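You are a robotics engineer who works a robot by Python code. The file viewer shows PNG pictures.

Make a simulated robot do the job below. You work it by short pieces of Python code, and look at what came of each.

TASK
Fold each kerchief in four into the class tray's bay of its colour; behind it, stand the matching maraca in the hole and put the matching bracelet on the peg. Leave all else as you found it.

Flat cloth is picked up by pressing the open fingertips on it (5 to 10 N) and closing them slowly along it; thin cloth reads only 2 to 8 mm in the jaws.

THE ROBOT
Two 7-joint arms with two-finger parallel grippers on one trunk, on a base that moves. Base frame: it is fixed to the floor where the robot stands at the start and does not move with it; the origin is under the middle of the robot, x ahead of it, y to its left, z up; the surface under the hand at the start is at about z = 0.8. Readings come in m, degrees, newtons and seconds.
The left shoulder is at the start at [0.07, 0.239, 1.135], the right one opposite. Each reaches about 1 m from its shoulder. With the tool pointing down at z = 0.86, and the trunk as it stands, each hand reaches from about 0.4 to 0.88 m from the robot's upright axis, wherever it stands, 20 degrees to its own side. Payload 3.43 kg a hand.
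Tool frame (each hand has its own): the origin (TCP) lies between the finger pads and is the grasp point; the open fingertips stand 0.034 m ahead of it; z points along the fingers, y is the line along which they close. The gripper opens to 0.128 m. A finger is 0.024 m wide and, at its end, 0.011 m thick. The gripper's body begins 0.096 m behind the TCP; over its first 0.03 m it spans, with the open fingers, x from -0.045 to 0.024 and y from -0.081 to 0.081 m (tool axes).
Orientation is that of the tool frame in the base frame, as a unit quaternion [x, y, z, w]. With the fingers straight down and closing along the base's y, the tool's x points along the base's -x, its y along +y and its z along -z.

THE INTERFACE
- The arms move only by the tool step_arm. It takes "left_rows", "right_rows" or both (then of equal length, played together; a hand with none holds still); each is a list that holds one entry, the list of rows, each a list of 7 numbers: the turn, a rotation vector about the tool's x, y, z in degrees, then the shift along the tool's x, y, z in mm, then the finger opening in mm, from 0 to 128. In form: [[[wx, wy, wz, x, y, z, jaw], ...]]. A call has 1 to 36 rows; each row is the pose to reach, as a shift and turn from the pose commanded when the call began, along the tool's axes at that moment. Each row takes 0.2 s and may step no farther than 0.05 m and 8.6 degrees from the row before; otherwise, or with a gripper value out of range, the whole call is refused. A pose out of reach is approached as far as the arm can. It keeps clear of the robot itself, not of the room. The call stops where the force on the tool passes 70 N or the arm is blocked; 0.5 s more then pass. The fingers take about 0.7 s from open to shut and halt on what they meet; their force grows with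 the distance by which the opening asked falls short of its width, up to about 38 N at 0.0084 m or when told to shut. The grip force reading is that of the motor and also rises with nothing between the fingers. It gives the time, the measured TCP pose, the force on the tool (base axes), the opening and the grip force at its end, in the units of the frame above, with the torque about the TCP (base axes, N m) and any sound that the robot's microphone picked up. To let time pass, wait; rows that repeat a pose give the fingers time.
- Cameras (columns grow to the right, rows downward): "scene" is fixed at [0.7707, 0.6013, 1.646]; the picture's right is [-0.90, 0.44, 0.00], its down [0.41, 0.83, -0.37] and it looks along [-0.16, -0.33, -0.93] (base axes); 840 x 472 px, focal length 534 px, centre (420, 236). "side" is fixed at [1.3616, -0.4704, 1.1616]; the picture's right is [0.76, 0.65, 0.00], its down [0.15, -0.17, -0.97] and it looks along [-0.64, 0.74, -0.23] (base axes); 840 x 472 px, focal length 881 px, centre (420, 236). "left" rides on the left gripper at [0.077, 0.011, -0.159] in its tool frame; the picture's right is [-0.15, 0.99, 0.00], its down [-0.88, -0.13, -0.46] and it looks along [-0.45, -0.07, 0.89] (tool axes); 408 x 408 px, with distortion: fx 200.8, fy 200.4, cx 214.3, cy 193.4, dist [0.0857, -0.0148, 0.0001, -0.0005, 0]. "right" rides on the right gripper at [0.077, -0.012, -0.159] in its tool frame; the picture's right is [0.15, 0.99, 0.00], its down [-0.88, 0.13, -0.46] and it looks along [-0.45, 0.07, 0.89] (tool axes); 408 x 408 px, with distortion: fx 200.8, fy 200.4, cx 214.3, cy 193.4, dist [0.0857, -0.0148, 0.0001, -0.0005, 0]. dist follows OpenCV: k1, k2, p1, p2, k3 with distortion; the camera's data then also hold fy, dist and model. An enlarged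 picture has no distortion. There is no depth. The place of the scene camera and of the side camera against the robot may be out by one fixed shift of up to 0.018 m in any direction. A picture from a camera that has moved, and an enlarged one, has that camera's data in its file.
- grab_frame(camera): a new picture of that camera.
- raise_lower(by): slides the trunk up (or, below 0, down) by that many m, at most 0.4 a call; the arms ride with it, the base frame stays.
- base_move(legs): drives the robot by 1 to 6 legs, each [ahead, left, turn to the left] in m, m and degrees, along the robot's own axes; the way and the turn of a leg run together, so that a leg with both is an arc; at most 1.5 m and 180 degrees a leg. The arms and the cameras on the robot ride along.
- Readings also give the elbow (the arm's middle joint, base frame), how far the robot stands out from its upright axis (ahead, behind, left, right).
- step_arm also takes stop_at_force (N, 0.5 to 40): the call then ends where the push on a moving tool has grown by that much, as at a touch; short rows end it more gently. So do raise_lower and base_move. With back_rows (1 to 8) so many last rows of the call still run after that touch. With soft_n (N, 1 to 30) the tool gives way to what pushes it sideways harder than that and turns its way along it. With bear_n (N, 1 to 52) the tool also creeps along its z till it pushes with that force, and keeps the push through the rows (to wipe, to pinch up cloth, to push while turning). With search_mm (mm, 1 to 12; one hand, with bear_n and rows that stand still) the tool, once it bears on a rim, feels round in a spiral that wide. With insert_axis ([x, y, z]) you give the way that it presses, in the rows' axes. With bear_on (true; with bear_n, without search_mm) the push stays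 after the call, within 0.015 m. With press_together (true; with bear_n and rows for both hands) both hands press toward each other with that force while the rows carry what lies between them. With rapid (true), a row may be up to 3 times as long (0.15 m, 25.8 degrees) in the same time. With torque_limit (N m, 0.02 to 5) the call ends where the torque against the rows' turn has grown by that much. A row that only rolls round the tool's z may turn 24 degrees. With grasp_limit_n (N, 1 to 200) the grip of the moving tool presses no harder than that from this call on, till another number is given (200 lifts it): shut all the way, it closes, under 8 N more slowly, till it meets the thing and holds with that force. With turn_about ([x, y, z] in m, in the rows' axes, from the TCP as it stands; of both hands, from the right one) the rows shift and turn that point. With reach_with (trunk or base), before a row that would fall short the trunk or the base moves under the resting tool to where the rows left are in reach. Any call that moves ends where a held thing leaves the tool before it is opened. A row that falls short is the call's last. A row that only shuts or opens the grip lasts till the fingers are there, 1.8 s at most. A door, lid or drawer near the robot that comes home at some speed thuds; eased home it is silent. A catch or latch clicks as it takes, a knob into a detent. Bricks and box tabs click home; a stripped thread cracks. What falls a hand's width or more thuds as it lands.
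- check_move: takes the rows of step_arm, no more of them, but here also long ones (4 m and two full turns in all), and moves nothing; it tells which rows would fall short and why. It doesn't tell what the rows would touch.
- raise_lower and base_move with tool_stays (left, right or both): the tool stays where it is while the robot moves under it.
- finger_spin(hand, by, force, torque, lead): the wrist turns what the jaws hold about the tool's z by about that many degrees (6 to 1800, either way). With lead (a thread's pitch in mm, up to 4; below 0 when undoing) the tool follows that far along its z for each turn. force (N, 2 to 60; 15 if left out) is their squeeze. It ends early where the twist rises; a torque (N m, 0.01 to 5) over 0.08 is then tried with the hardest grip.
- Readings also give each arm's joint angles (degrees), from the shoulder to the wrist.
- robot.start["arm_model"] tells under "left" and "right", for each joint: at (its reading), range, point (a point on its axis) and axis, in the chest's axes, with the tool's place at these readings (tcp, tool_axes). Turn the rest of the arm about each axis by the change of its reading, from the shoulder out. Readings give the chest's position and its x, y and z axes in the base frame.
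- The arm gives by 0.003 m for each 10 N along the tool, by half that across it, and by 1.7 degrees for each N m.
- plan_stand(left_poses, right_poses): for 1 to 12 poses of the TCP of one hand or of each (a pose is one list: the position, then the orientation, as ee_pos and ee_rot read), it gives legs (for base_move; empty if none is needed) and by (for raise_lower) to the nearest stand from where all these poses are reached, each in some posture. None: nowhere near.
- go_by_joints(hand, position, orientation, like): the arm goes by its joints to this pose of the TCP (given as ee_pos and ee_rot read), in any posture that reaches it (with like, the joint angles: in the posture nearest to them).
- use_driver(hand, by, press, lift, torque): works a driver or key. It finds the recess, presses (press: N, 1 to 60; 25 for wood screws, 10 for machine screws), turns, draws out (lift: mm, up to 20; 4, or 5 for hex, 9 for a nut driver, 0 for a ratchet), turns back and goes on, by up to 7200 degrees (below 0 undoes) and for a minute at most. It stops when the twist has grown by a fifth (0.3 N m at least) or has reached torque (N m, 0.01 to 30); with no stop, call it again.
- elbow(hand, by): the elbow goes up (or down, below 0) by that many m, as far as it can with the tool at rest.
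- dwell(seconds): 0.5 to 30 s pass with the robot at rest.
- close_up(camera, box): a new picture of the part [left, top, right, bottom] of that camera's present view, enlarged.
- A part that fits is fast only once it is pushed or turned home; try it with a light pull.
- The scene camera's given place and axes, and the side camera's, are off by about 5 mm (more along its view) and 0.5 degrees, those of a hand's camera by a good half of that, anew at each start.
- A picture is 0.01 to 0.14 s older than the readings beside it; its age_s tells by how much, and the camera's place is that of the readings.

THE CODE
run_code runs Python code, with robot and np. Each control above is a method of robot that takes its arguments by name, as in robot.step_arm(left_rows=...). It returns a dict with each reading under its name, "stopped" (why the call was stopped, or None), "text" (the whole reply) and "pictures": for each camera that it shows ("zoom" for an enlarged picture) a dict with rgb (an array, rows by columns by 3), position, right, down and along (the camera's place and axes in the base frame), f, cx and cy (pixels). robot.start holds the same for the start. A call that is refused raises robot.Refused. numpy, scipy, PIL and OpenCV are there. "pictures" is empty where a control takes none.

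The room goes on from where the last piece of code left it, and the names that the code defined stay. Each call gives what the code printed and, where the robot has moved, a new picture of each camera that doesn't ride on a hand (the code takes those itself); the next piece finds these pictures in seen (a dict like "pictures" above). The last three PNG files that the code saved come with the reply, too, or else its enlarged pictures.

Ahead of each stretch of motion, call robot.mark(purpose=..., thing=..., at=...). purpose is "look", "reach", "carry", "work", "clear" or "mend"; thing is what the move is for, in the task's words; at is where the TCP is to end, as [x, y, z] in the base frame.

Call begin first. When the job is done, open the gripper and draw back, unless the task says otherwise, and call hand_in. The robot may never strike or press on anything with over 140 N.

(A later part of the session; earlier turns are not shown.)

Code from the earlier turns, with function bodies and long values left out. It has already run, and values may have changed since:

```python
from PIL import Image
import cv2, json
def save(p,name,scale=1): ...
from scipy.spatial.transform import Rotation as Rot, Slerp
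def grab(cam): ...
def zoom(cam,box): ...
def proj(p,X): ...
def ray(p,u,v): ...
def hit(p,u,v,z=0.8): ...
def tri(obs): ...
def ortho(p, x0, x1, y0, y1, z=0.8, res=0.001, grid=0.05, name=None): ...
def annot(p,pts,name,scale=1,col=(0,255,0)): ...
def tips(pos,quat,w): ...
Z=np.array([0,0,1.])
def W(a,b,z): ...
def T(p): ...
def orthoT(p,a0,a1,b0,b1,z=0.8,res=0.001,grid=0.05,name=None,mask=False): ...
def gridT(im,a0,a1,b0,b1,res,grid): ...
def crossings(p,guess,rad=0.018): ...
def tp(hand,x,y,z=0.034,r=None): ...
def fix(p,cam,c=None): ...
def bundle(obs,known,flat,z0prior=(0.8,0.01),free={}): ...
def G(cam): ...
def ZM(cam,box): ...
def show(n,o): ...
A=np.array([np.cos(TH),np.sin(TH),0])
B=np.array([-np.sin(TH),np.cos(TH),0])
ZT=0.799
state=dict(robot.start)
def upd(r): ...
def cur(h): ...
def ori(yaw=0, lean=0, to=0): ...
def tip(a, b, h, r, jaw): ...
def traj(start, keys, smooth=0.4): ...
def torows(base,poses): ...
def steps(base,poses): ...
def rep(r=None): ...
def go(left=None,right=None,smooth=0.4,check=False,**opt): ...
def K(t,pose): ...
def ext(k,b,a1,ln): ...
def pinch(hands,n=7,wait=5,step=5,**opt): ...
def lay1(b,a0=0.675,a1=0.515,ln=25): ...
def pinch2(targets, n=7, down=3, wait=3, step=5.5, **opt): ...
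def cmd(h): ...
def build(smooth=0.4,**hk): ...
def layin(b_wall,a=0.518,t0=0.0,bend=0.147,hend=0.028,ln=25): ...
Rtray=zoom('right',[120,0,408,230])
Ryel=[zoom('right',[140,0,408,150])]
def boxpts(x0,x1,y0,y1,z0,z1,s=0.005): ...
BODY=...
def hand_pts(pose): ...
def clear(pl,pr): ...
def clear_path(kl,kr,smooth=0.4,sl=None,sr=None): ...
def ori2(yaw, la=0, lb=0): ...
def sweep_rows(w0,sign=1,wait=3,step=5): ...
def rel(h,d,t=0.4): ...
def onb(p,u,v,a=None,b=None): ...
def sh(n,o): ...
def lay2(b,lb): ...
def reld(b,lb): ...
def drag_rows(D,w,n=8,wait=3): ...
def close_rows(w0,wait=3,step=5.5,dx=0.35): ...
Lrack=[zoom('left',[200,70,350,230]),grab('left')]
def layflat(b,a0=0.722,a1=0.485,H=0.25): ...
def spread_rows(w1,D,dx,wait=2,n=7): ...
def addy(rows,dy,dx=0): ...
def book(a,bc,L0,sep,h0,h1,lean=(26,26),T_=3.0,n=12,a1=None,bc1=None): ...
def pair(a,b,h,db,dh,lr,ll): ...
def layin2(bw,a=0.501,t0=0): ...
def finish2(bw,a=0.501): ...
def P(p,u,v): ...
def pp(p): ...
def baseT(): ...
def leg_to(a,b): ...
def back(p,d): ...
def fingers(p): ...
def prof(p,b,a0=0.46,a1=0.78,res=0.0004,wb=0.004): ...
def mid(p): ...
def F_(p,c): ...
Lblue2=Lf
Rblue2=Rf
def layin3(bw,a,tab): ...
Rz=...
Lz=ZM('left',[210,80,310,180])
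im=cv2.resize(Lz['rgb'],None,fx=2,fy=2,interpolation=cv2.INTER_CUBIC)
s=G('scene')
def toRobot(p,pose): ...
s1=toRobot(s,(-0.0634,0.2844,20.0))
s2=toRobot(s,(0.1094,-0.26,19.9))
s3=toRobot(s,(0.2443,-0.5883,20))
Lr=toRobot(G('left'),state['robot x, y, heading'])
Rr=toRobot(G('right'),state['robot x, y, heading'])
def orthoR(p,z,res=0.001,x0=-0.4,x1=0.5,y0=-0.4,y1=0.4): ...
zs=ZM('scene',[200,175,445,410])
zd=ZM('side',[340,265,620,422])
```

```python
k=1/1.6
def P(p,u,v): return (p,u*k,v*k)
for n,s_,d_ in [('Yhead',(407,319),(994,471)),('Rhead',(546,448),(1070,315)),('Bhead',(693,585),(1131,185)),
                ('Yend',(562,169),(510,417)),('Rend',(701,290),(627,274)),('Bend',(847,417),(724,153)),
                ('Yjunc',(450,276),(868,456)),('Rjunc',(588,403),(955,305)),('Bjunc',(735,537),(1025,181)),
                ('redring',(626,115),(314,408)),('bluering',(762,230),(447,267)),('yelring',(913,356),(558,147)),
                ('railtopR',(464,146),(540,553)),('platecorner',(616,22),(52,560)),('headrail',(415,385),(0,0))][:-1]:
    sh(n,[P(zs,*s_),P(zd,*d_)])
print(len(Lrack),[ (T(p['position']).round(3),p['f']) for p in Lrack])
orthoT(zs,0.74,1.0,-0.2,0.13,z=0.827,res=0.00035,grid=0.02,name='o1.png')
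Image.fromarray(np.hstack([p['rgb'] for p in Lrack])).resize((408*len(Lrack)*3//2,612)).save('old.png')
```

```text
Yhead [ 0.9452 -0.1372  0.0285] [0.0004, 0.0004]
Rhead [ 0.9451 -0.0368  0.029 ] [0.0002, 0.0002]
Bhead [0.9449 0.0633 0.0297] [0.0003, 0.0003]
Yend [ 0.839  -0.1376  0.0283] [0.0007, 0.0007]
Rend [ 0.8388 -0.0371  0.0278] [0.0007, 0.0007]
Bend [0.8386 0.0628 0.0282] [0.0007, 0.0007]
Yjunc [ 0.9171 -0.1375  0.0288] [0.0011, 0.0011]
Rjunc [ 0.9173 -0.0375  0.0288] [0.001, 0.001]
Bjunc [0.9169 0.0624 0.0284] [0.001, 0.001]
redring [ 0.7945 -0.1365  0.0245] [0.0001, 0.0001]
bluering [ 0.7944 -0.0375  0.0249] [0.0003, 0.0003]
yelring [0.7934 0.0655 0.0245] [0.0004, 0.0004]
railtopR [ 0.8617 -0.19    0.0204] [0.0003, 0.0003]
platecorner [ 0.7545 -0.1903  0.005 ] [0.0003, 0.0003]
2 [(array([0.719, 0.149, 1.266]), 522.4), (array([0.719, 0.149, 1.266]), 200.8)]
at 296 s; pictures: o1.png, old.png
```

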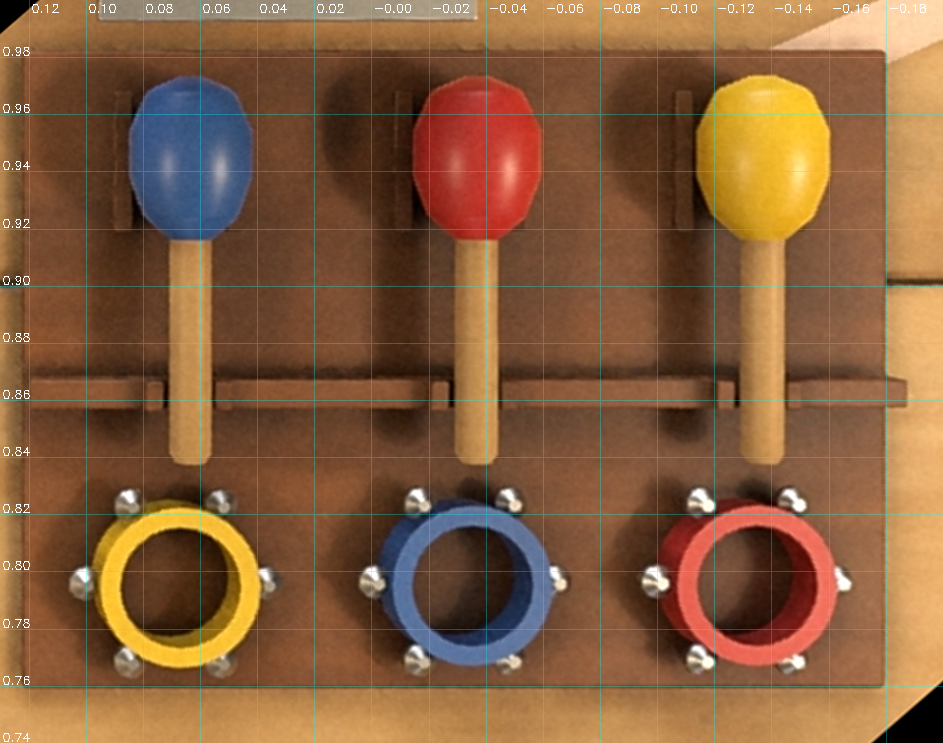

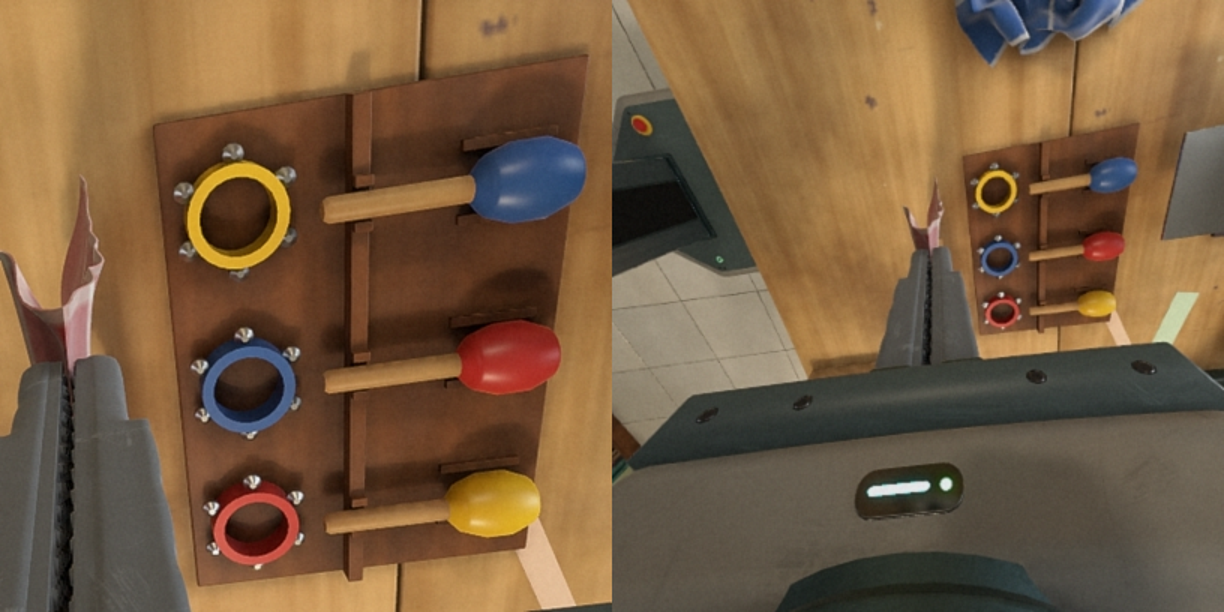

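```python
from scipy import ndimage
def holefit(p,b0,a0=0.649,z=0.834,res=0.0002,R=0.016,dbg=None):
    im,m=orthoT(p,a0-R,a0+R,b0-R,b0+R,z=z,res=res,mask=True)
    if m.mean()<0.9: return None
    g=im.astype(float).mean(2);n=g.shape[0]
    yy,xx=np.mgrid[:g.shape[0],:g.shape[1]];rr=np.hypot(yy-n/2,xx-n/2)*res
    bg=np.median(g[(rr>0.012)&(rr<0.015)]);fg=np.percentile(g[rr<0.006],70)
    mk=g<(bg+fg)/2;lab,nn=ndimage.label(mk);l=lab[n//2,n//2]
    if l==0: return None
    mk=ndimage.binary_fill_holes(lab==l);cy,cx=ndimage.center_of_mass(mk)
    if dbg is not None: dbg.append(im)
    return a0+R-cy*res,b0+R-cx*res,2*np.sqrt(mk.sum()/np.pi)*res
views={'Ry0':F_(Ryel[0],'right'),'Ry1':F_(Ryel[1],'right'),'Rtray':F_(Rtray,'right'),'Rb2':Rblue2,'Lb2':Lblue2,'Lnow':G('left'),'Rnow':ZM('right',[0,0,120,120]),'scene':ZM('scene',[150,0,340,125]),'side':ZM('side',[40,340,260,472])}
HO={}
for nm,b0 in(('red',-0.276),('yellow',-0.461),('blue',-0.647)):
    obs=[]
    for vn,p in views.items():
        f=holefit(p,b0)
        if f and 0.013<f[2]<0.02:
            print(nm,vn,np.round(f,4),T(p['position']).round(2));u,v=proj(p,W(f[0],f[1],0.834))[0];obs.append((p,u,v))
    HO[nm]=sh(nm,obs)
```

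```text
red Rtray [ 0.6477 -0.2782  0.0166] [ 0.59 -0.33  1.18]
red Rb2 [ 0.6491 -0.2796  0.0163] [ 0.58 -0.63  1.17]
red scene [ 0.6493 -0.2766  0.0166] [0.95 0.25 1.64]
red side [ 0.6494 -0.2766  0.0167] [ 1.08 -0.97  1.16]
red [ 0.6489 -0.2775  0.0341] [0.0012, 0.0009, 0.0003, 0.0014]
yellow Ry0 [ 0.6476 -0.4627  0.0166] [ 0.62 -0.48  1.06]
yellow Ry1 [ 0.6476 -0.4624  0.0164] [ 0.65 -0.47  1.01]
yellow Rtray [ 0.6479 -0.4622  0.0164] [ 0.59 -0.33  1.18]
yellow Rb2 [ 0.6488 -0.463   0.0166] [ 0.58 -0.63  1.17]
yellow Lb2 [ 0.6474 -0.4636  0.0161] [ 0.43 -0.43  1.16]
yellow Lnow [ 0.6481 -0.4651  0.0165] [ 0.46 -0.68  1.13]
yellow scene [ 0.6493 -0.4618  0.0167] [0.95 0.25 1.64]
yellow side [ 0.6494 -0.4614  0.0168] [ 1.08 -0.97  1.16]
yellow [ 0.6485 -0.4628  0.0341] [0.0008, 0.0009, 0.0004, 0.0005, 0.001, 0.0015, 0.0004, 0.0019]
blue Ry0 [ 0.6478 -0.6464  0.0166] [ 0.62 -0.48  1.06]
blue Rb2 [ 0.6487 -0.6468  0.0163] [ 0.58 -0.63  1.17]
blue Rnow [ 0.6489 -0.6508  0.0167] [ 0.59 -1.05  1.1 ]
blue [ 0.6488 -0.6474  0.033 ] [0.0009, 0.0006, 0.0006]
at 296 s; pictures: 456_zoom.png, 457_zoom.png, 458_zoom.png
```

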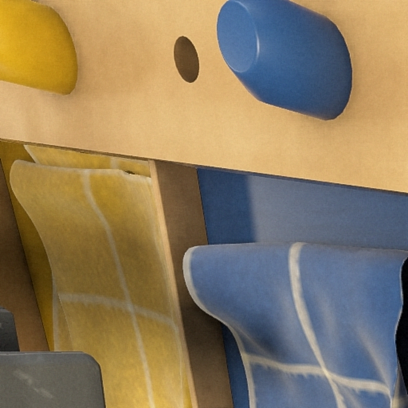

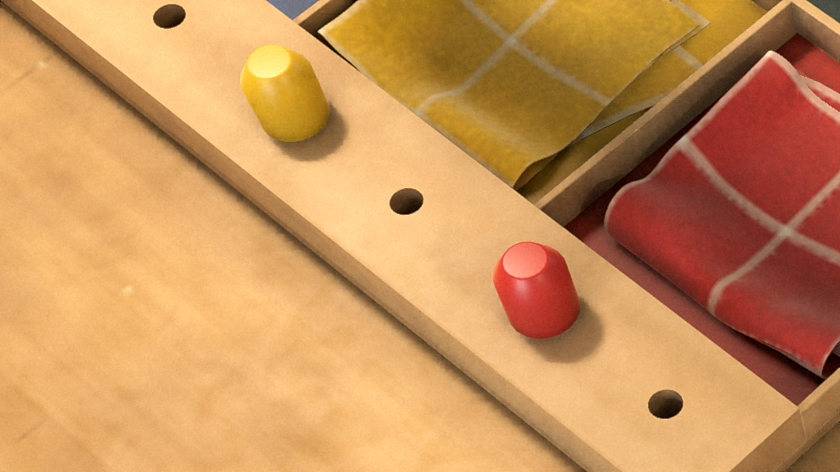

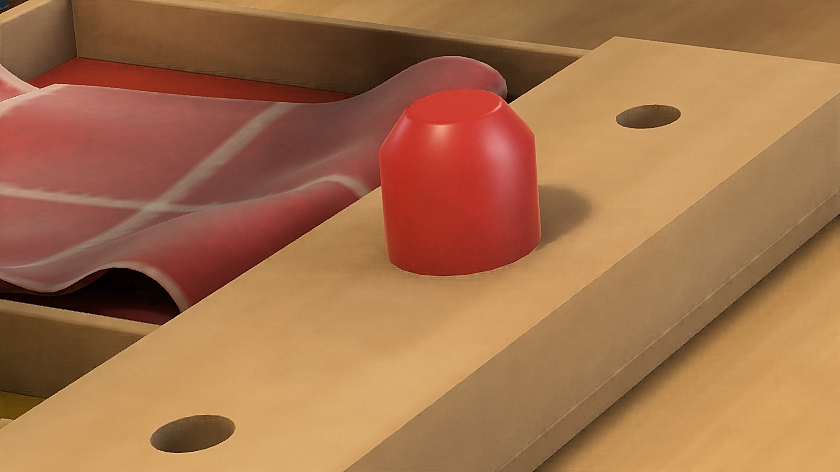

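```python
sh('redpeg top',[(views['scene'],524,260),(views['side'],454,107)])
sh('yelpeg top',[(views['scene'],268,61),(views['Ry0'],240,161),(views['Ry1'],697-408,231)])
sh('bluepeg top',[(views['Rnow'],235,33),(views['Lnow'],439/2,456/2)])
ims=[orthoT(views[v],0.61,0.69,b-0.04,b+0.04,z=0.8695,res=0.0002,grid=0.01) for v,b in(('scene',-0.362),('Ry1',-0.547),('Rnow',-0.732))]
ims2=[orthoT(views[v],0.63,0.67,b-0.02,b+0.02,z=0.833,res=0.0001,grid=0) for v,b in(('Ry0',-0.4625),('Ry1',-0.4625),('Rb2',-0.6475))]
ims2=[np.clip((i/255.)**0.6*255,0,255).astype(np.uint8) for i in ims2]
Image.fromarray(np.vstack([np.hstack([i[:400,:400] for i in ims]),np.hstack([i[:400,:400] for i in ims2])])).save('pegs.png')
AM=robot.start['arm_model']
def chestRT(x,y,hd,z=1.135):
    R=Rot.from_euler('z',hd,degrees=True);return R.as_matrix(),np.array([x,y,z])+R.apply([0.0045,0,0])
def fk(h,q,full=False):
    m=AM[h];R=np.eye(3);t=np.zeros(3);pts=[];axs=[]
    for i in range(7):
        p=np.array(m['point'][i]);w=np.array(m['axis'][i]);w=w/np.linalg.norm(w)
        pts.append(R@p+t);axs.append(R@w)
        Ri=Rot.from_rotvec(w*np.radians(q[i]-m['at'][i])).as_matrix()
        t=t+R@(p-Ri@p);R=R@Ri
    tp=R@np.array(m['tcp'])+t;Rt=R@np.array(m['tool_axes']).T
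    return (tp,Rt,np.array(pts),np.array(axs)) if full else (tp,Rt)
print({k:state[k] for k in state if 'chest' in k})
Rc,tc=chestRT(*state['robot x, y, heading']);tc=np.array(state['chest position'])
for h in('left','right'):
    tp,Rt,pts,_=fk(h,state[h+'_joint angles'],True);print(Rc@tp+tc,state[h+'_ee_pos'],Rc@pts[3]+tc,state[h+'_elbow'],np.degrees((Rot.from_matrix(Rc@Rt).inv()*cur(h)[1]).magnitude()))
for j4 in(2,10,20,30,40,60,100,120,135,144):
    q=list(AM['left']['at']);q[3]=j4;_,_,pts,_=fk('left',q,True);print(j4,np.linalg.norm(pts[5]-pts[1]).round(3),end='; ')
```

```text
redpeg top [ 0.6494 -0.3622  0.0709] [0.0002, 0.0002]
yelpeg top [ 0.6488 -0.5452  0.0723] [0.0012, 0.0003, 0.001]
bluepeg top [ 0.6496 -0.731   0.0674] [0.0014, 0.0014]
{'chest position': [0.2538, -0.5919, 1.1348], 'chest axes': [[0.9402, 0.3406, -0.004], [-0.3406, 0.9402, 0.0018], [0.0044, -0.0004, 1.0]]}
[ 0.75968179 -0.44087982  0.97855131] [0.7619, -0.4382, 0.9737] [ 0.59214963 -0.15383554  1.27544056] [0.591, -0.15, 1.273] 0.39726774283930355
[ 0.86280187 -0.71844626  0.95950657] [0.8641, -0.7155, 0.9549] [ 0.71014277 -1.09152538  1.16068857] [0.708, -1.087, 1.161] 0.433131032122397
2 0.766; 10 0.768; 20 0.765; 30 0.756; 40 0.742; 60 0.697; 100 0.546; 120 0.446; 135 0.363; 144 0.311;
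at 296 s; pictures: pegs.png
```

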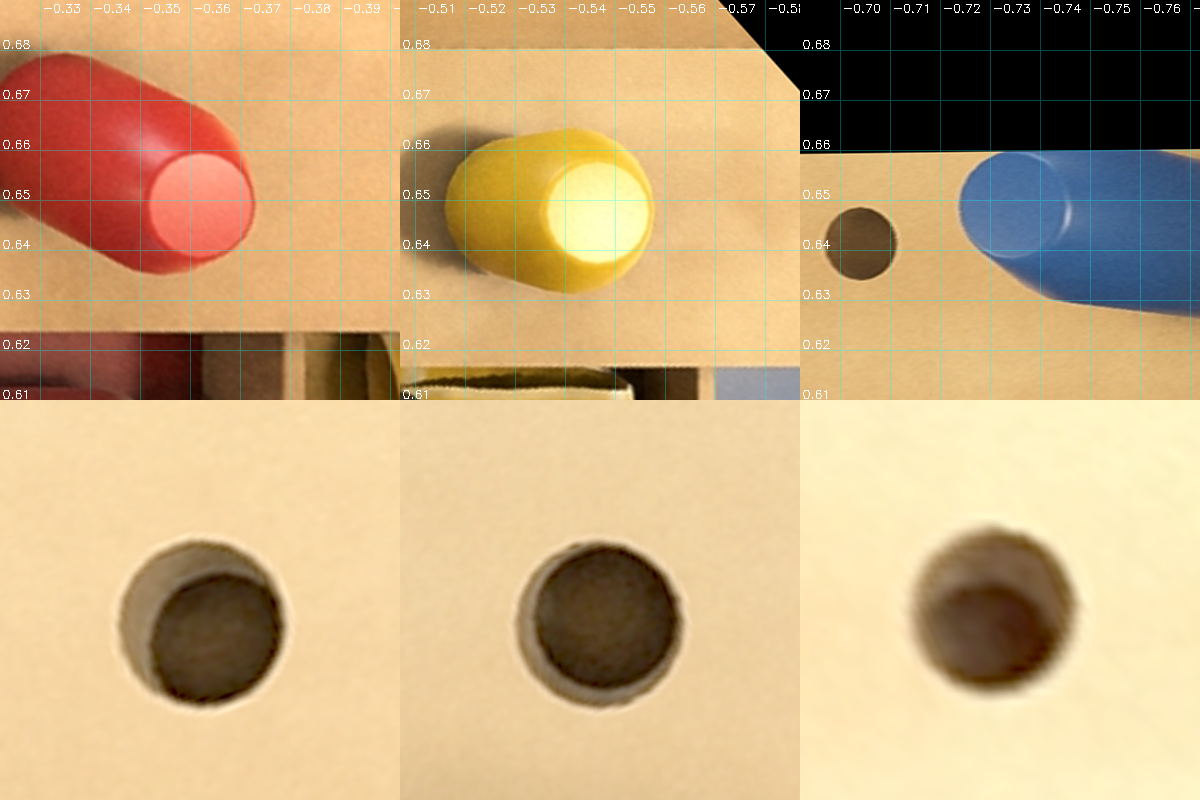

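```python
from scipy.optimize import least_squares
RNG={h:np.array(AM[h]['range']) for h in AM}
def rgrasp(phi,rho=0): return Rot.from_rotvec(A*np.radians(rho))*ori(180,phi,0)   # rho>0: hand leans toward -b
def rstand(phi,th):
    u=np.cos(np.radians(th))*A+np.sin(np.radians(th))*B;c,s_=np.cos(np.radians(phi)),np.sin(np.radians(phi))
    z=c*u-s_*Z;x=s_*u+c*Z;return Rot.from_matrix(np.stack([x,np.cross(z,x),z],1))
SG,DG=0.060,0.010
def mpose(end,r,phi,jaw):  # TCP pose from the handle's end (table frame a,b,h)
    m=r.apply([np.cos(np.radians(phi)),0,-np.sin(np.radians(phi))])
    return (W(end[0],end[1],ZT+end[2])+m*SG+r.apply([0,0,DG-0.034]),r,jaw)
def swivel(pts,h):
    S,E,Wr=pts[1],pts[3],pts[5];n=(Wr-S)/np.linalg.norm(Wr-S);up=Z-n*(n@Z);up/=np.linalg.norm(up)
    out=np.cross(up,n)*(1 if h=='left' else -1);e=E-S
    return np.degrees(np.arctan2(e@out,e@up))
def ik(h,pose,stand,q0,sw=80):
    a0,b0,dh,zc=stand;xy=W(a0,b0,0);Rc,tc=chestRT(xy[0],xy[1],23+dh,zc-0.004)
    p=Rc.T@(pose[0]-tc);R=Rc.T@pose[1].as_matrix()
    def f(q):
        tp,Rt,pts,_=fk(h,q,True)
        return np.r_[(tp-p)*1000,np.degrees(Rot.from_matrix(R.T@Rt).as_rotvec())*3,(swivel(pts,h)-sw)*0.02,(q-q0)*0.001]
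    s=least_squares(f,np.clip(q0,RNG[h][:,0]+2,RNG[h][:,1]-2),bounds=(RNG[h][:,0]+1,RNG[h][:,1]-1),max_nfev=60)
    tp,Rt,pts,_=fk(h,s.x,True);P_=T(pts@Rc.T+tc)
    return s.x,np.linalg.norm(s.fun[:6]),P_,swivel(pts,h)
for h in('left','right'): print(h,swivel(fk(h,state[h+'_joint angles'],True)[2],h))
for q in([93.6,32.4,-104.1,111.4,88.1,-77.6,-12.9],[96.7,21.7,-104.7,69.9,99.8,-80.6,-49.3],[109.8,23.4,-96.5,66.3,105.6,-98.5,-43.8],[110.9,52.6,-99.1,121.7,113.5,-65.4,69.2]): print(swivel(fk('left',q,True)[2],'left'))
MB={'blue':0.063,'red':-0.037,'yellow':-0.1372};HB={'blue':-0.6475,'red':-0.2775,'yellow':-0.4625}
phi=15
q0=np.array([95,40,-100,50,95,-100,-100.])
for stand in[(0.045,-0.2,-45,1.135),(0.045,-0.25,-45,1.2),(0.045,-0.15,-45,1.2)]:
    print('stand',stand)
    for c in MB:
        q,e,P_,sw=ik('left',mpose((0.838,MB[c],0.0283),rgrasp(phi),phi,30),stand,q0);print(' grasp',c,q.round(0),'err %.1f sw %.0f'%(e,sw),P_[3].round(2))
    for c in MB:
        for th in(-20,-45,-70,-95):
            q,e,P_,sw=ik('left',mpose((0.6485,HB[c],0.005),rstand(phi,th),phi,0),stand,np.array([70,20,-100,110,60,-40,-90.]));print(' ins',c,th,q.round(0),'err %.1f sw %.0f'%(e,sw),P_[3].round(2))
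```

```text
left 70.145580551695
right 89.68106351229318
79.20505535850394
76.15852588817803
82.24277016496386
85.00138784579859
stand (0.045, -0.2, -45, 1.135)
 grasp blue [  88.   79.  -99.   51.  101.  -96. -163.] err 0.0 sw 80 [0.64 0.13 1.12]
 grasp red [  90.   73. -101.   56.  103.  -94. -152.] err 0.0 sw 80 [0.66 0.09 1.13]
 grasp yellow [  90.   65. -101.   56.  105.  -93. -145.] err 0.0 sw 80 [0.68 0.03 1.13]
 ins blue -20 [  80.   15. -109.  101.    9. -107.  -64.] err 0.0 sw 80 [ 0.61 -0.32  1.05]
 ins blue -45 [  79.   30. -109.  113.   -6.  -83.  -73.] err 0.0 sw 80 [ 0.66 -0.22  1.05]
 ins blue -70 [  76.   43. -105.  112.  -16.  -46.  -79.] err 0.0 sw 80 [ 0.68 -0.12  1.05]
 ins blue -95 [ 71.  49. -94.  98. -37.  -2. -68.] err 0.0 sw 85 [ 0.68 -0.07  1.03]
 ins red -20 [  41.   59.  -93.  143.  -40. -114.  -81.] err 32.1 sw 84 [0.63 0.05 0.94]
 ins red -45 [  87.   81. -146.  143.  -50.  -71.  -61.] err 18.6 sw 48 [0.62 0.15 1.1 ]
 ins red -70 [ 106.  101. -146.  135.  -60.  -20.  -56.] err 0.0 sw 66 [0.53 0.25 1.09]
 ins red -95 [ 114.   99. -146.  118.    1.   26. -119.] err 0.0 sw 71 [0.54 0.24 1.09]
 ins yellow -20 [  48.   37.  -78.  131.  -23. -114.  -94.] err 0.0 sw 109 [ 0.62 -0.11  0.9 ]
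 ins yellow -45 [  68.   54. -106.  137.  -20.  -85.  -78.] err 0.0 sw 80 [ 0.67 -0.03  1.02]
 ins yellow -70 [ 56.  69. -89. 130. -24. -38. -85.] err 0.0 sw 80 [0.64 0.09 1.03]
 ins yellow -95 [  63.   73.  -91.  115.   35.    7. -146.] err 0.0 sw 77 [0.64 0.1  1.06]
stand (0.045, -0.25, -45, 1.2)
 grasp blue [  52.   77.  -58.   43.   90.  -95. -171.] err 1.7 sw 88 [0.63 0.08 1.13]
 grasp red [  71.   74.  -85.   51.  100.  -91. -159.] err 0.0 sw 80 [0.65 0.05 1.15]
 grasp yellow [  77.   67.  -91.   54.  101.  -90. -150.] err 0.0 sw 80 [0.67 0.   1.15]
 ins blue -20 [  74.   19. -113.  104.    3. -109.  -59.] err 0.0 sw 80 [ 0.62 -0.33  1.07]
 ins blue -45 [  71.   34. -111.  114.  -15.  -83.  -70.] err 0.0 sw 80 [ 0.66 -0.22  1.07]
 ins blue -70 [  66.   48. -103.  112.  -28.  -44.  -75.] err 0.0 sw 80 [ 0.67 -0.12  1.07]
 ins blue -95 [  59.   52.  -88.   98.   59.    4. -171.] err 0.0 sw 85 [ 0.66 -0.08  1.05]
 ins red -20 [  19.   67.  -79.  143.  -43. -101.  -76.] err 4.1 sw 74 [0.58 0.09 1.01]
 ins red -45 [-14.  83. -49. 139. -55. -64. -64.] err 0.1 sw 48 [0.56 0.16 1.12]
 ins red -70 [  90.   97. -146.  126.  -92.  -32.  -29.] err 0.0 sw 48 [0.54 0.2  1.17]
 ins red -95 [  99.   96. -146.  110.   21.   36. -145.] err 0.0 sw 54 [0.55 0.18 1.17]
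 ins yellow -20 [  53.   43.  -98.  130.  -23. -114.  -76.] err 0.0 sw 93 [ 0.64 -0.13  0.99]
 ins yellow -45 [ 49.  60. -97. 134. -32. -78. -78.] err 0.0 sw 80 [ 0.64 -0.01  1.04]
 ins yellow -70 [ 37.  72. -79. 126. -42. -34. -74.] err 0.0 sw 75 [0.62 0.08 1.07]
 ins yellow -95 [  40.   74.  -75.  111.   25.   14. -143.] err 0.0 sw 75 [0.62 0.08 1.09]
stand (0.045, -0.15, -45, 1.2)
 grasp blue [  71.   74.  -85.   51.  100.  -91. -159.] err 0.0 sw 80 [0.65 0.15 1.15]
 grasp red [  77.   67.  -91.   54.  101.  -90. -150.] err 0.0 sw 80 [0.67 0.1  1.15]
 grasp yellow [  80.   58.  -94.   50.  103.  -89. -144.] err 0.0 sw 80 [0.68 0.04 1.15]
 ins blue -20 [  75.    8. -111.   85.    7.  -99.  -62.] err 0.0 sw 80 [ 0.57 -0.3   1.08]
 ins blue -45 [  74.   23. -110.   99.   -9.  -78.  -69.] err 0.0 sw 80 [ 0.63 -0.21  1.07]
 ins blue -70 [  71.   35. -106.   99.  -23.  -43.  -72.] err 0.0 sw 80 [ 0.66 -0.12  1.07]
 ins blue -95 [  65.   40.  -92.   86.   63.    4. -171.] err 0.0 sw 87 [ 0.66 -0.08  1.05]
 ins red -20 [  51.   53. -104.  138.  -29. -114.  -72.] err 0.0 sw 83 [0.64 0.04 1.01]
 ins red -45 [ 26.  71. -78. 138. -40. -69. -78.] err 0.0 sw 73 [0.6  0.19 1.05]
 ins red -70 [ 13.  82. -61. 128. -62. -31. -56.] err 0.0 sw 62 [0.58 0.24 1.12]
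 ins red -95 [  15.   83.  -54.  112.   22.   23. -143.] err 0.0 sw 66 [0.59 0.24 1.12]
 ins yellow -20 [  67.   29. -109.  117.   -8. -114.  -65.] err 0.0 sw 86 [ 0.64 -0.15  1.04]
 ins yellow -45 [  65.   45. -109.  124.  -23.  -84.  -73.] err 0.0 sw 80 [ 0.67 -0.04  1.05]
 ins yellow -70 [ 56.  59. -95. 120. -32. -41. -78.] err 0.0 sw 80 [0.66 0.07 1.06]
 ins yellow -95 [  51.   63.  -81.  106.   28.    6. -145.] err 0.0 sw 83 [0.65 0.1  1.06]
at 296 s; pictures: none, as the robot has not moved
```

```python
s=G('scene');L1=F_(Lrack[1],'left')
sh('plate corner R',[(s,261,339),(L1,(1163-612)/1.5,238/1.5)])
sh('plate corner L',[(s,320,396),(L1,(1185-612)/1.5,133/1.5)])
print(BODY.min(0),BODY.max(0))
BR={'red':(0.7945,-0.1365),'blue':(0.7944,-0.0375),'yellow':(0.7934,0.0655)};PG={'red':(0.649,-0.3622),'yellow':(0.6487,-0.547),'blue':(0.649,-0.732)}
for stand in[(0.045,-0.17,-45,1.135),(0.03,-0.17,-45,1.135)]:
  for phi in(15,20):
    print('stand',stand,phi)
    for c in MB:
        q,e,P_,sw=ik('left',mpose((0.838,MB[c],0.0283),rgrasp(phi),phi,30),stand,q0);print(' grasp',c,q.round(0),'err %.1f sw %.0f'%(e,sw),P_[3].round(2))
    for c,th in(('blue',-50),('yellow',-60),('red',-65),('red',-75)):
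        q,e,P_,sw=ik('left',mpose((0.6485,HB[c],0.005),rstand(phi,th),phi,0),stand,np.array([70,20,-100,110,60,-40,-90.]));print(' ins',c,th,q.round(0),'err %.1f sw %.0f'%(e,sw),P_[3].round(2))
  for ln in(10,15):
    q,e,P_,sw=ik('left',tip(*PG['blue'],0.039,ori(-90,ln,90),60),stand,np.array([90,0,-100,50,90,-80,-20.]));print(' peg blue',ln,q.round(0),'err %.1f sw %.0f'%(e,sw),P_[3].round(2))
  q,e,P_,sw=ik('left',tip(*BR['yellow'],0.009,ori(-90),60),stand,np.array([90,60,-100,70,90,-80,-70.]));print(' ring',q.round(0),'err %.1f sw %.0f'%(e,sw),P_[3].round(2))
```

```text
plate corner R [ 0.992  -0.0187  0.0718] [0.0008, 0.0008]
plate corner L [0.992  0.1017 0.0691] [0.0007, 0.0007]
[-0.05783005 -0.068      -0.29370095] [ 0.105  0.068 -0.096]
stand (0.045, -0.17, -45, 1.135) 15
 grasp blue [  89.   77. -100.   53.  102.  -95. -160.] err 0.0 sw 80 [0.64 0.15 1.13]
 grasp red [  90.   71. -101.   57.  104.  -94. -150.] err 0.0 sw 80 [0.66 0.1  1.13]
 grasp yellow [  90.   62. -101.   55.  105.  -93. -143.] err 0.0 sw 80 [0.68 0.04 1.13]
 ins blue -50 [  79.   30. -108.  109.   -6.  -75.  -74.] err 0.0 sw 80 [ 0.66 -0.19  1.05]
 ins yellow -60 [  66.   60. -101.  132.  -21.  -60.  -82.] err 0.0 sw 80 [0.67 0.04 1.03]
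 ins red -65 [  62.   90. -108.  138.  -50.  -38.  -62.] err 0.0 sw 59 [0.58 0.23 1.11]
 ins red -75 [ 106.   94. -146.  132.  -68.  -20.  -47.] err 0.0 sw 64 [0.56 0.26 1.1 ]
stand (0.045, -0.17, -45, 1.135) 20
 grasp blue [  85.   73.  -97.   43.  102. -101. -165.] err 0.0 sw 80 [0.66 0.12 1.12]
 grasp red [  87.   67.  -98.   47.  105.  -99. -155.] err 0.0 sw 80 [0.67 0.08 1.12]
 grasp yellow [  87.   58.  -99.   45.  108.  -98. -148.] err 0.0 sw 80 [0.69 0.01 1.12]
 ins blue -50 [  81.   30. -107.  109.    1.  -73.  -77.] err 0.0 sw 80 [ 0.66 -0.19  1.06]
 ins yellow -60 [  71.   60. -102.  133.  -12.  -59.  -86.] err 0.0 sw 80 [0.67 0.04 1.05]
 ins red -65 [ 105.   92. -146.  140.  -34.  -33.  -76.] err 0.0 sw 64 [0.57 0.24 1.11]
 ins red -75 [ 111.   96. -146.  134.  -37.  -14.  -75.] err 0.0 sw 69 [0.55 0.26 1.1 ]
 peg blue 10 [  91.    4. -100.   40.  100.  -74.  -10.] err 0.0 sw 80 [ 0.56 -0.36  1.13]
 peg blue 15 [  91.    9. -100.   50.   99.  -68.   -5.] err 0.0 sw 80 [ 0.59 -0.33  1.14]
 ring [ 76. 100. -88. 100.  90. -79. -45.] err 0.0 sw 80 [0.54 0.28 1.14]
stand (0.03, -0.17, -45, 1.135) 15
 grasp blue [  87.   74.  -99.   47.  101.  -96. -163.] err 0.0 sw 80 [0.64 0.13 1.12]
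 grasp red [  89.   68. -100.   51.  104.  -95. -153.] err 0.0 sw 80 [0.65 0.09 1.12]
 grasp yellow [  89.   59. -100.   49.  105.  -94. -146.] err 0.0 sw 80 [0.67 0.02 1.12]
 ins blue -50 [  79.   31. -108.  108.   -7.  -72.  -74.] err 0.0 sw 80 [ 0.65 -0.18  1.05]
 ins yellow -60 [ 66.  61. -99. 130. -21. -57. -82.] err 0.0 sw 80 [0.65 0.05 1.03]
 ins red -65 [ 102.   90. -146.  136.  -50.  -35.  -61.] err 0.0 sw 61 [0.56 0.24 1.11]
 ins red -75 [ 107.   94. -146.  130.  -72.  -18.  -42.] err 0.0 sw 65 [0.55 0.25 1.1 ]
stand (0.03, -0.17, -45, 1.135) 20
 grasp blue [  84.   68.  -96.   34.  101. -102. -170.] err 0.0 sw 80 [0.65 0.09 1.11]
 grasp red [  86.   63.  -98.   40.  105. -101. -159.] err 0.0 sw 80 [0.66 0.05 1.11]
 grasp yellow [  87.   54.  -98.   37.  107. -100. -153.] err 0.0 sw 80 [ 0.67 -0.01  1.11]
 ins blue -50 [  81.   31. -107.  108.    1.  -71.  -77.] err 0.0 sw 80 [ 0.65 -0.18  1.06]
 ins yellow -60 [  71.   61. -101.  131.  -11.  -56.  -86.] err 0.0 sw 80 [0.66 0.05 1.05]
 ins red -65 [ 107.   92. -146.  138.  -33.  -30.  -75.] err 0.0 sw 66 [0.56 0.24 1.11]
 ins red -75 [ 112.   96. -146.  132.  -39.  -12.  -72.] err 0.0 sw 70 [0.54 0.26 1.1 ]
 peg blue 10 [  90.    2. -100.   35.  101.  -75.  -14.] err 0.0 sw 80 [ 0.54 -0.37  1.13]
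 peg blue 15 [  91.    8. -100.   46.  100.  -68.   -9.] err 0.0 sw 80 [ 0.57 -0.34  1.13]
 ring [ 75.  98. -86.  97.  91. -79. -46.] err 0.0 sw 80 [0.53 0.27 1.14]
at 296 s; pictures: none, as the robot has not moved
```

```python
def arc_to(a,b,dh):
    x,y,hd=state['robot x, y, heading'];th=np.radians(23+dh-hd);d=W(a,b,0)[:2]-np.array([x,y])
    an=np.radians(hd)+th/2;c,s_=np.cos(an),np.sin(an);k_=(th/2)/np.sin(th/2)
    return [round(float((d[0]*c+d[1]*s_)*k_),4),round(float((-d[0]*s_+d[1]*c)*k_),4),round(float(np.degrees(th)),2)]
lg=arc_to(0.04,-0.15,-45);print(lg)
robot.mark(purpose='reach',thing='blue maraca',at=[float(x) for x in W(0.40,-0.55,ZT+0.174)])
r=upd(robot.base_move(legs=[lg]));rep(r);print(baseT())
```

```text
[-0.1605, 0.4737, -42.0]
left tip a,b,h [ 0.398  -0.559   0.1405] w 39.7 gf 0.0 F [0.2, 0.2, 0.1] J [109.9, 12.3, -103.2, 101.8, 107.3, -78.0, 78.4] elb [0.653, -0.032, 1.273]
right tip a,b,h [ 0.1971 -0.757   0.1257] w 30.2 gf 0.1 F [0.1, 0.0, -1.0] J [98.6, 67.4, -95.3, 109.0, -66.2, 75.8, 36.3] elb [0.106, -0.803, 1.161]
t 299.5 base [0.1028, -0.1284, -22.5] chest [0.1054, -0.1305, 1.1348] stopped None
{}
(np.float64(0.044458022036888124), np.float64(-0.15835998319199068), -22.5)
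at 299 s; pictures: scene, side
```

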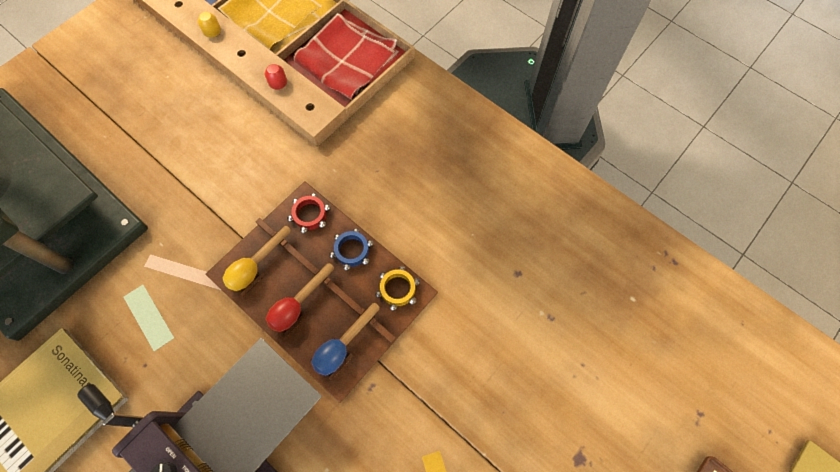

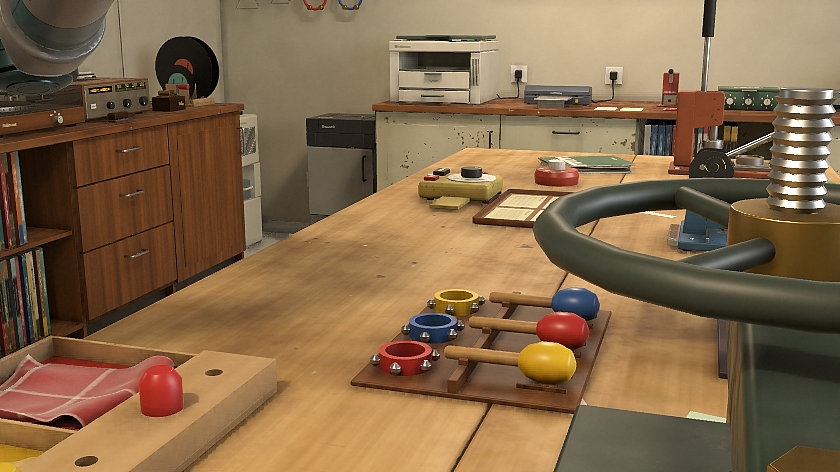

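```python
phi=15;rG=rgrasp(phi)
def mg(c,jaw=32): return mpose((0.838,MB[c],0.0283),rG,phi,jaw)
def up(p,d,jaw=None): return (p[0]+Z*d,p[1],p[2] if jaw is None else jaw)
TH_={'blue':-50,'yellow':-58,'red':-66};HA={'blue':0.6484,'yellow':0.6484,'red':0.6487}
def mi(c,h,jaw=0): return mpose((HA[c],HB[c],h),rstand(phi,TH_[c]),phi,jaw)
def chk(poses):
    print(robot.check_move(left_rows=[torows(cmd('left'),poses)])['text'])
for c in('blue','yellow','red'):
    g=mg(c);i0=mi(c,0.05);i1=mi(c,0.005)
    print(c);chk([back(g,0.06),g,up(g,0.06),i0,i1,back(i1,0.07)])
```

```text
blue
every row is in reach
yellow
every row is in reach
red
every row is in reach
at 299 s; pictures: scene, side
```

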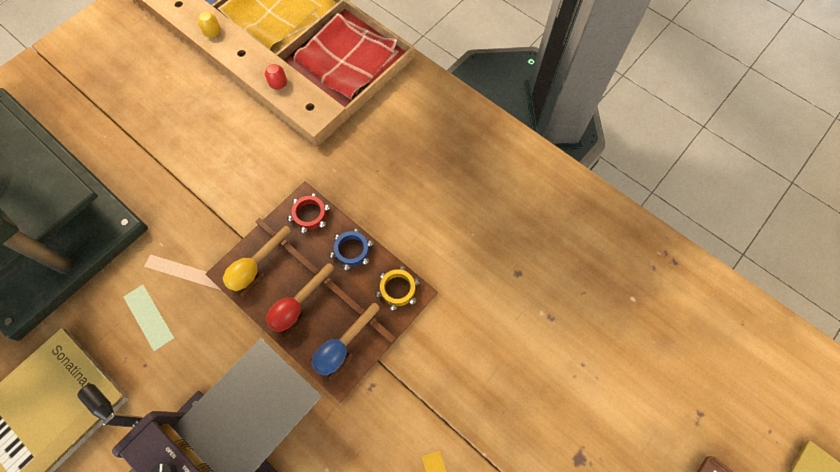

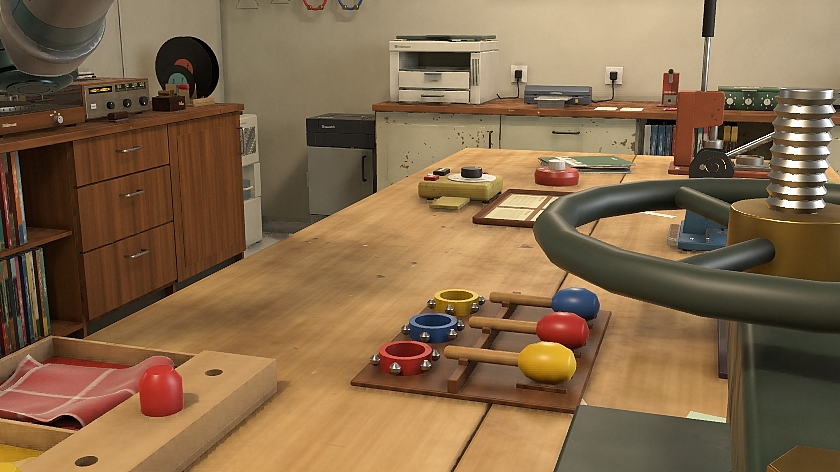

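```python
g=mg('blue')
pre=back(g,0.04);w1=(pre[0]+W(-0.02,-0.03,0.035),Rot.from_rotvec(Z*np.radians(5))*rG,32)
kl=[K(3.3,w1),K(3.8,pre)]
kw=build(0.4,left=kl);c=robot.check_move(**kw)['text'];print(c)
def mar_pts(end,m,r=0.0074):
    e1=np.cross(m,[0.3,0.5,0.8]);e1/=np.linalg.norm(e1);e2=np.cross(m,e1)
    return np.array([end+m*s_ for s_ in(0,0.02,0.04,0.06,0.078,0.107,0.136)])
if 'every row' in c:
    robot.mark(purpose='reach',thing='blue maraca',at=[float(x) for x in g[0]])
    go(left=kl)
    Lz=ZM('left',[130,90,290,250])
    annot(Lz,np.vstack([fingers(g),mar_pts(W(0.838,MB['blue'],ZT+0.0283),A)]),'l.png',2)
    zd=ZM('side',[470,220,650,321]);annot(zd,np.vstack([fingers(g),fingers(cur('left'))]),'zd.png',1.4)
```

```text
left rows 21 max step 0.047 m 7.5 deg
every row is in reach
left rows 21 max step 0.047 m 7.5 deg
left tip a,b,h [0.9066 0.0616 0.0555] w 33.6 gf 0.1 F [0.0, -0.8, 0.9] J [97.3, 76.3, -104.7, 51.9, 101.6, -99.0, -159.2] elb [0.537, 0.394, 1.143]
right tip a,b,h [ 0.1981 -0.7562  0.1259] w 30.2 gf 0.0 F [-0.2, 0.1, -1.2] J [98.6, 67.4, -95.3, 108.7, -66.1, 75.8, 36.1] elb [0.106, -0.803, 1.161]
t 304.8 base [0.1028, -0.1283, -22.5] chest [0.1056, -0.1279, 1.1342] stopped None
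{"left joints allow a turn about the tool's z of": [10.0, -330.0]}
at 305 s; pictures: scene, side, l.png, zd.png
```

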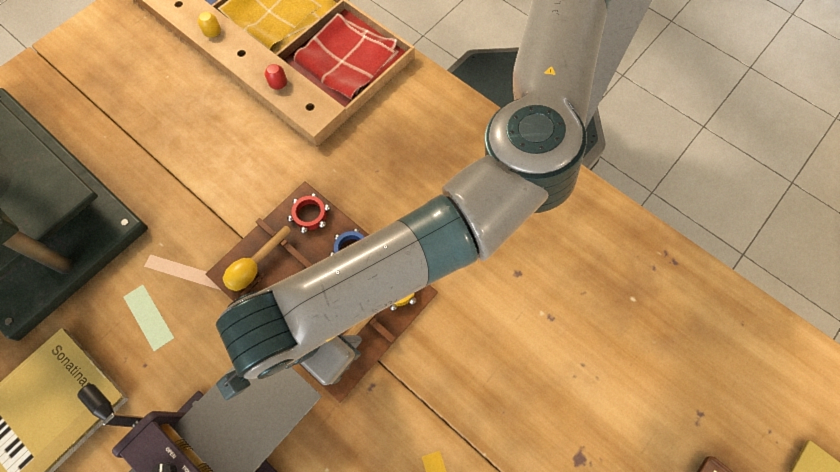

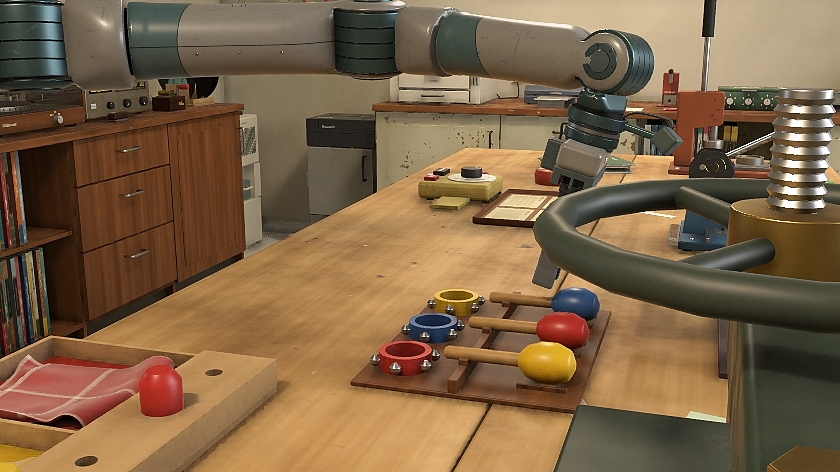

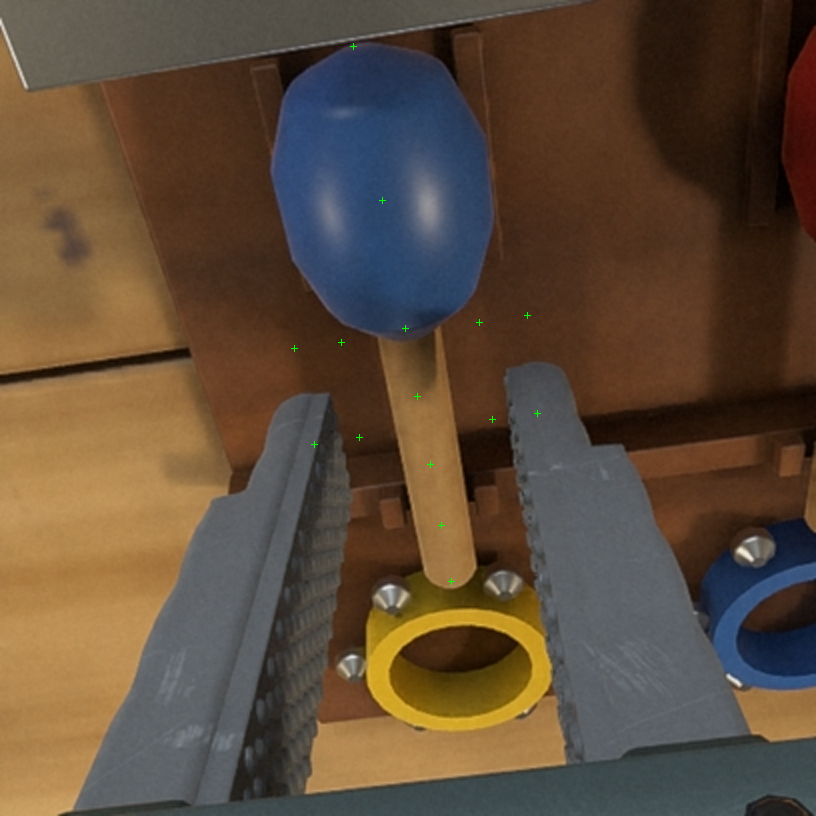

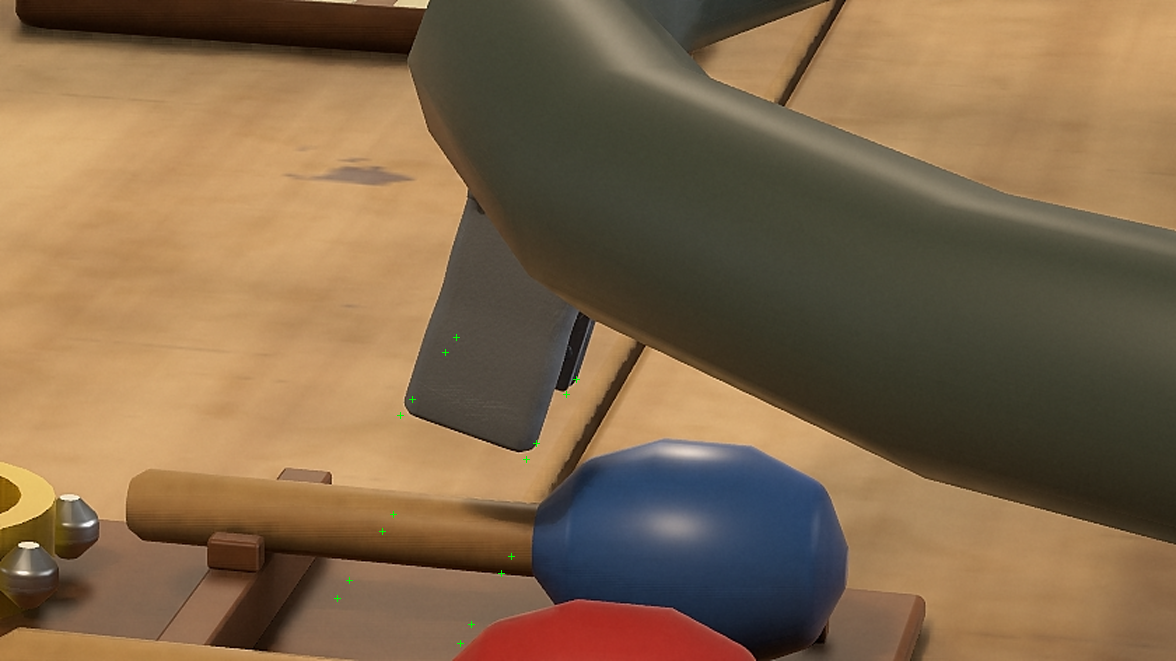

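```python
robot.mark(purpose='reach',thing='blue maraca',at=[float(x) for x in g[0]])
go(left=[K(0.7,g),K(0.9,(g[0],g[1],26)),K(1.3,(g[0],g[1],0))],smooth=0.2)
print((cur('left')[0]-g[0]).round(4),np.degrees((g[1].inv()*cur('left')[1]).as_rotvec()).round(2))
Lz=ZM('left',[130,90,290,250]);annot(Lz,mar_pts(W(0.838,MB['blue'],ZT+0.0283),A),'l.png',2)
zd=ZM('side',[470,250,620,334]);annot(zd,mar_pts(W(0.838,MB['blue'],ZT+0.0283),A),'zd.png',1.4)
```

```text
left rows 8 max step 0.011 m 0.1 deg
left tip a,b,h [0.8956 0.0633 0.019 ] w 12.5 gf 36.0 F [0.1, -0.4, 1.2] J [92.8, 77.8, -104.6, 55.4, 103.0, -94.5, -157.7] elb [0.529, 0.401, 1.132]
right tip a,b,h [ 0.1982 -0.7562  0.1259] w 30.2 gf 0.1 F [-0.5, -0.1, -1.2] J [98.6, 67.4, -95.3, 108.7, -66.1, 75.8, 36.1] elb [0.106, -0.803, 1.161]
t 307.3 base [0.1028, -0.1283, -22.5] chest [0.1057, -0.1278, 1.1342] stopped None
{'left_mean force': [0.27, -0.85, 1.28], 'right_mean force': [-0.25, 0.05, -1.1], "left joints allow a turn about the tool's z of": [10.0, -330.0]}
[0.0002 0.0004 0.0003] [ 0.04 -0.24 -0.06]
at 307 s; pictures: scene, side, l.png, zd.png
```

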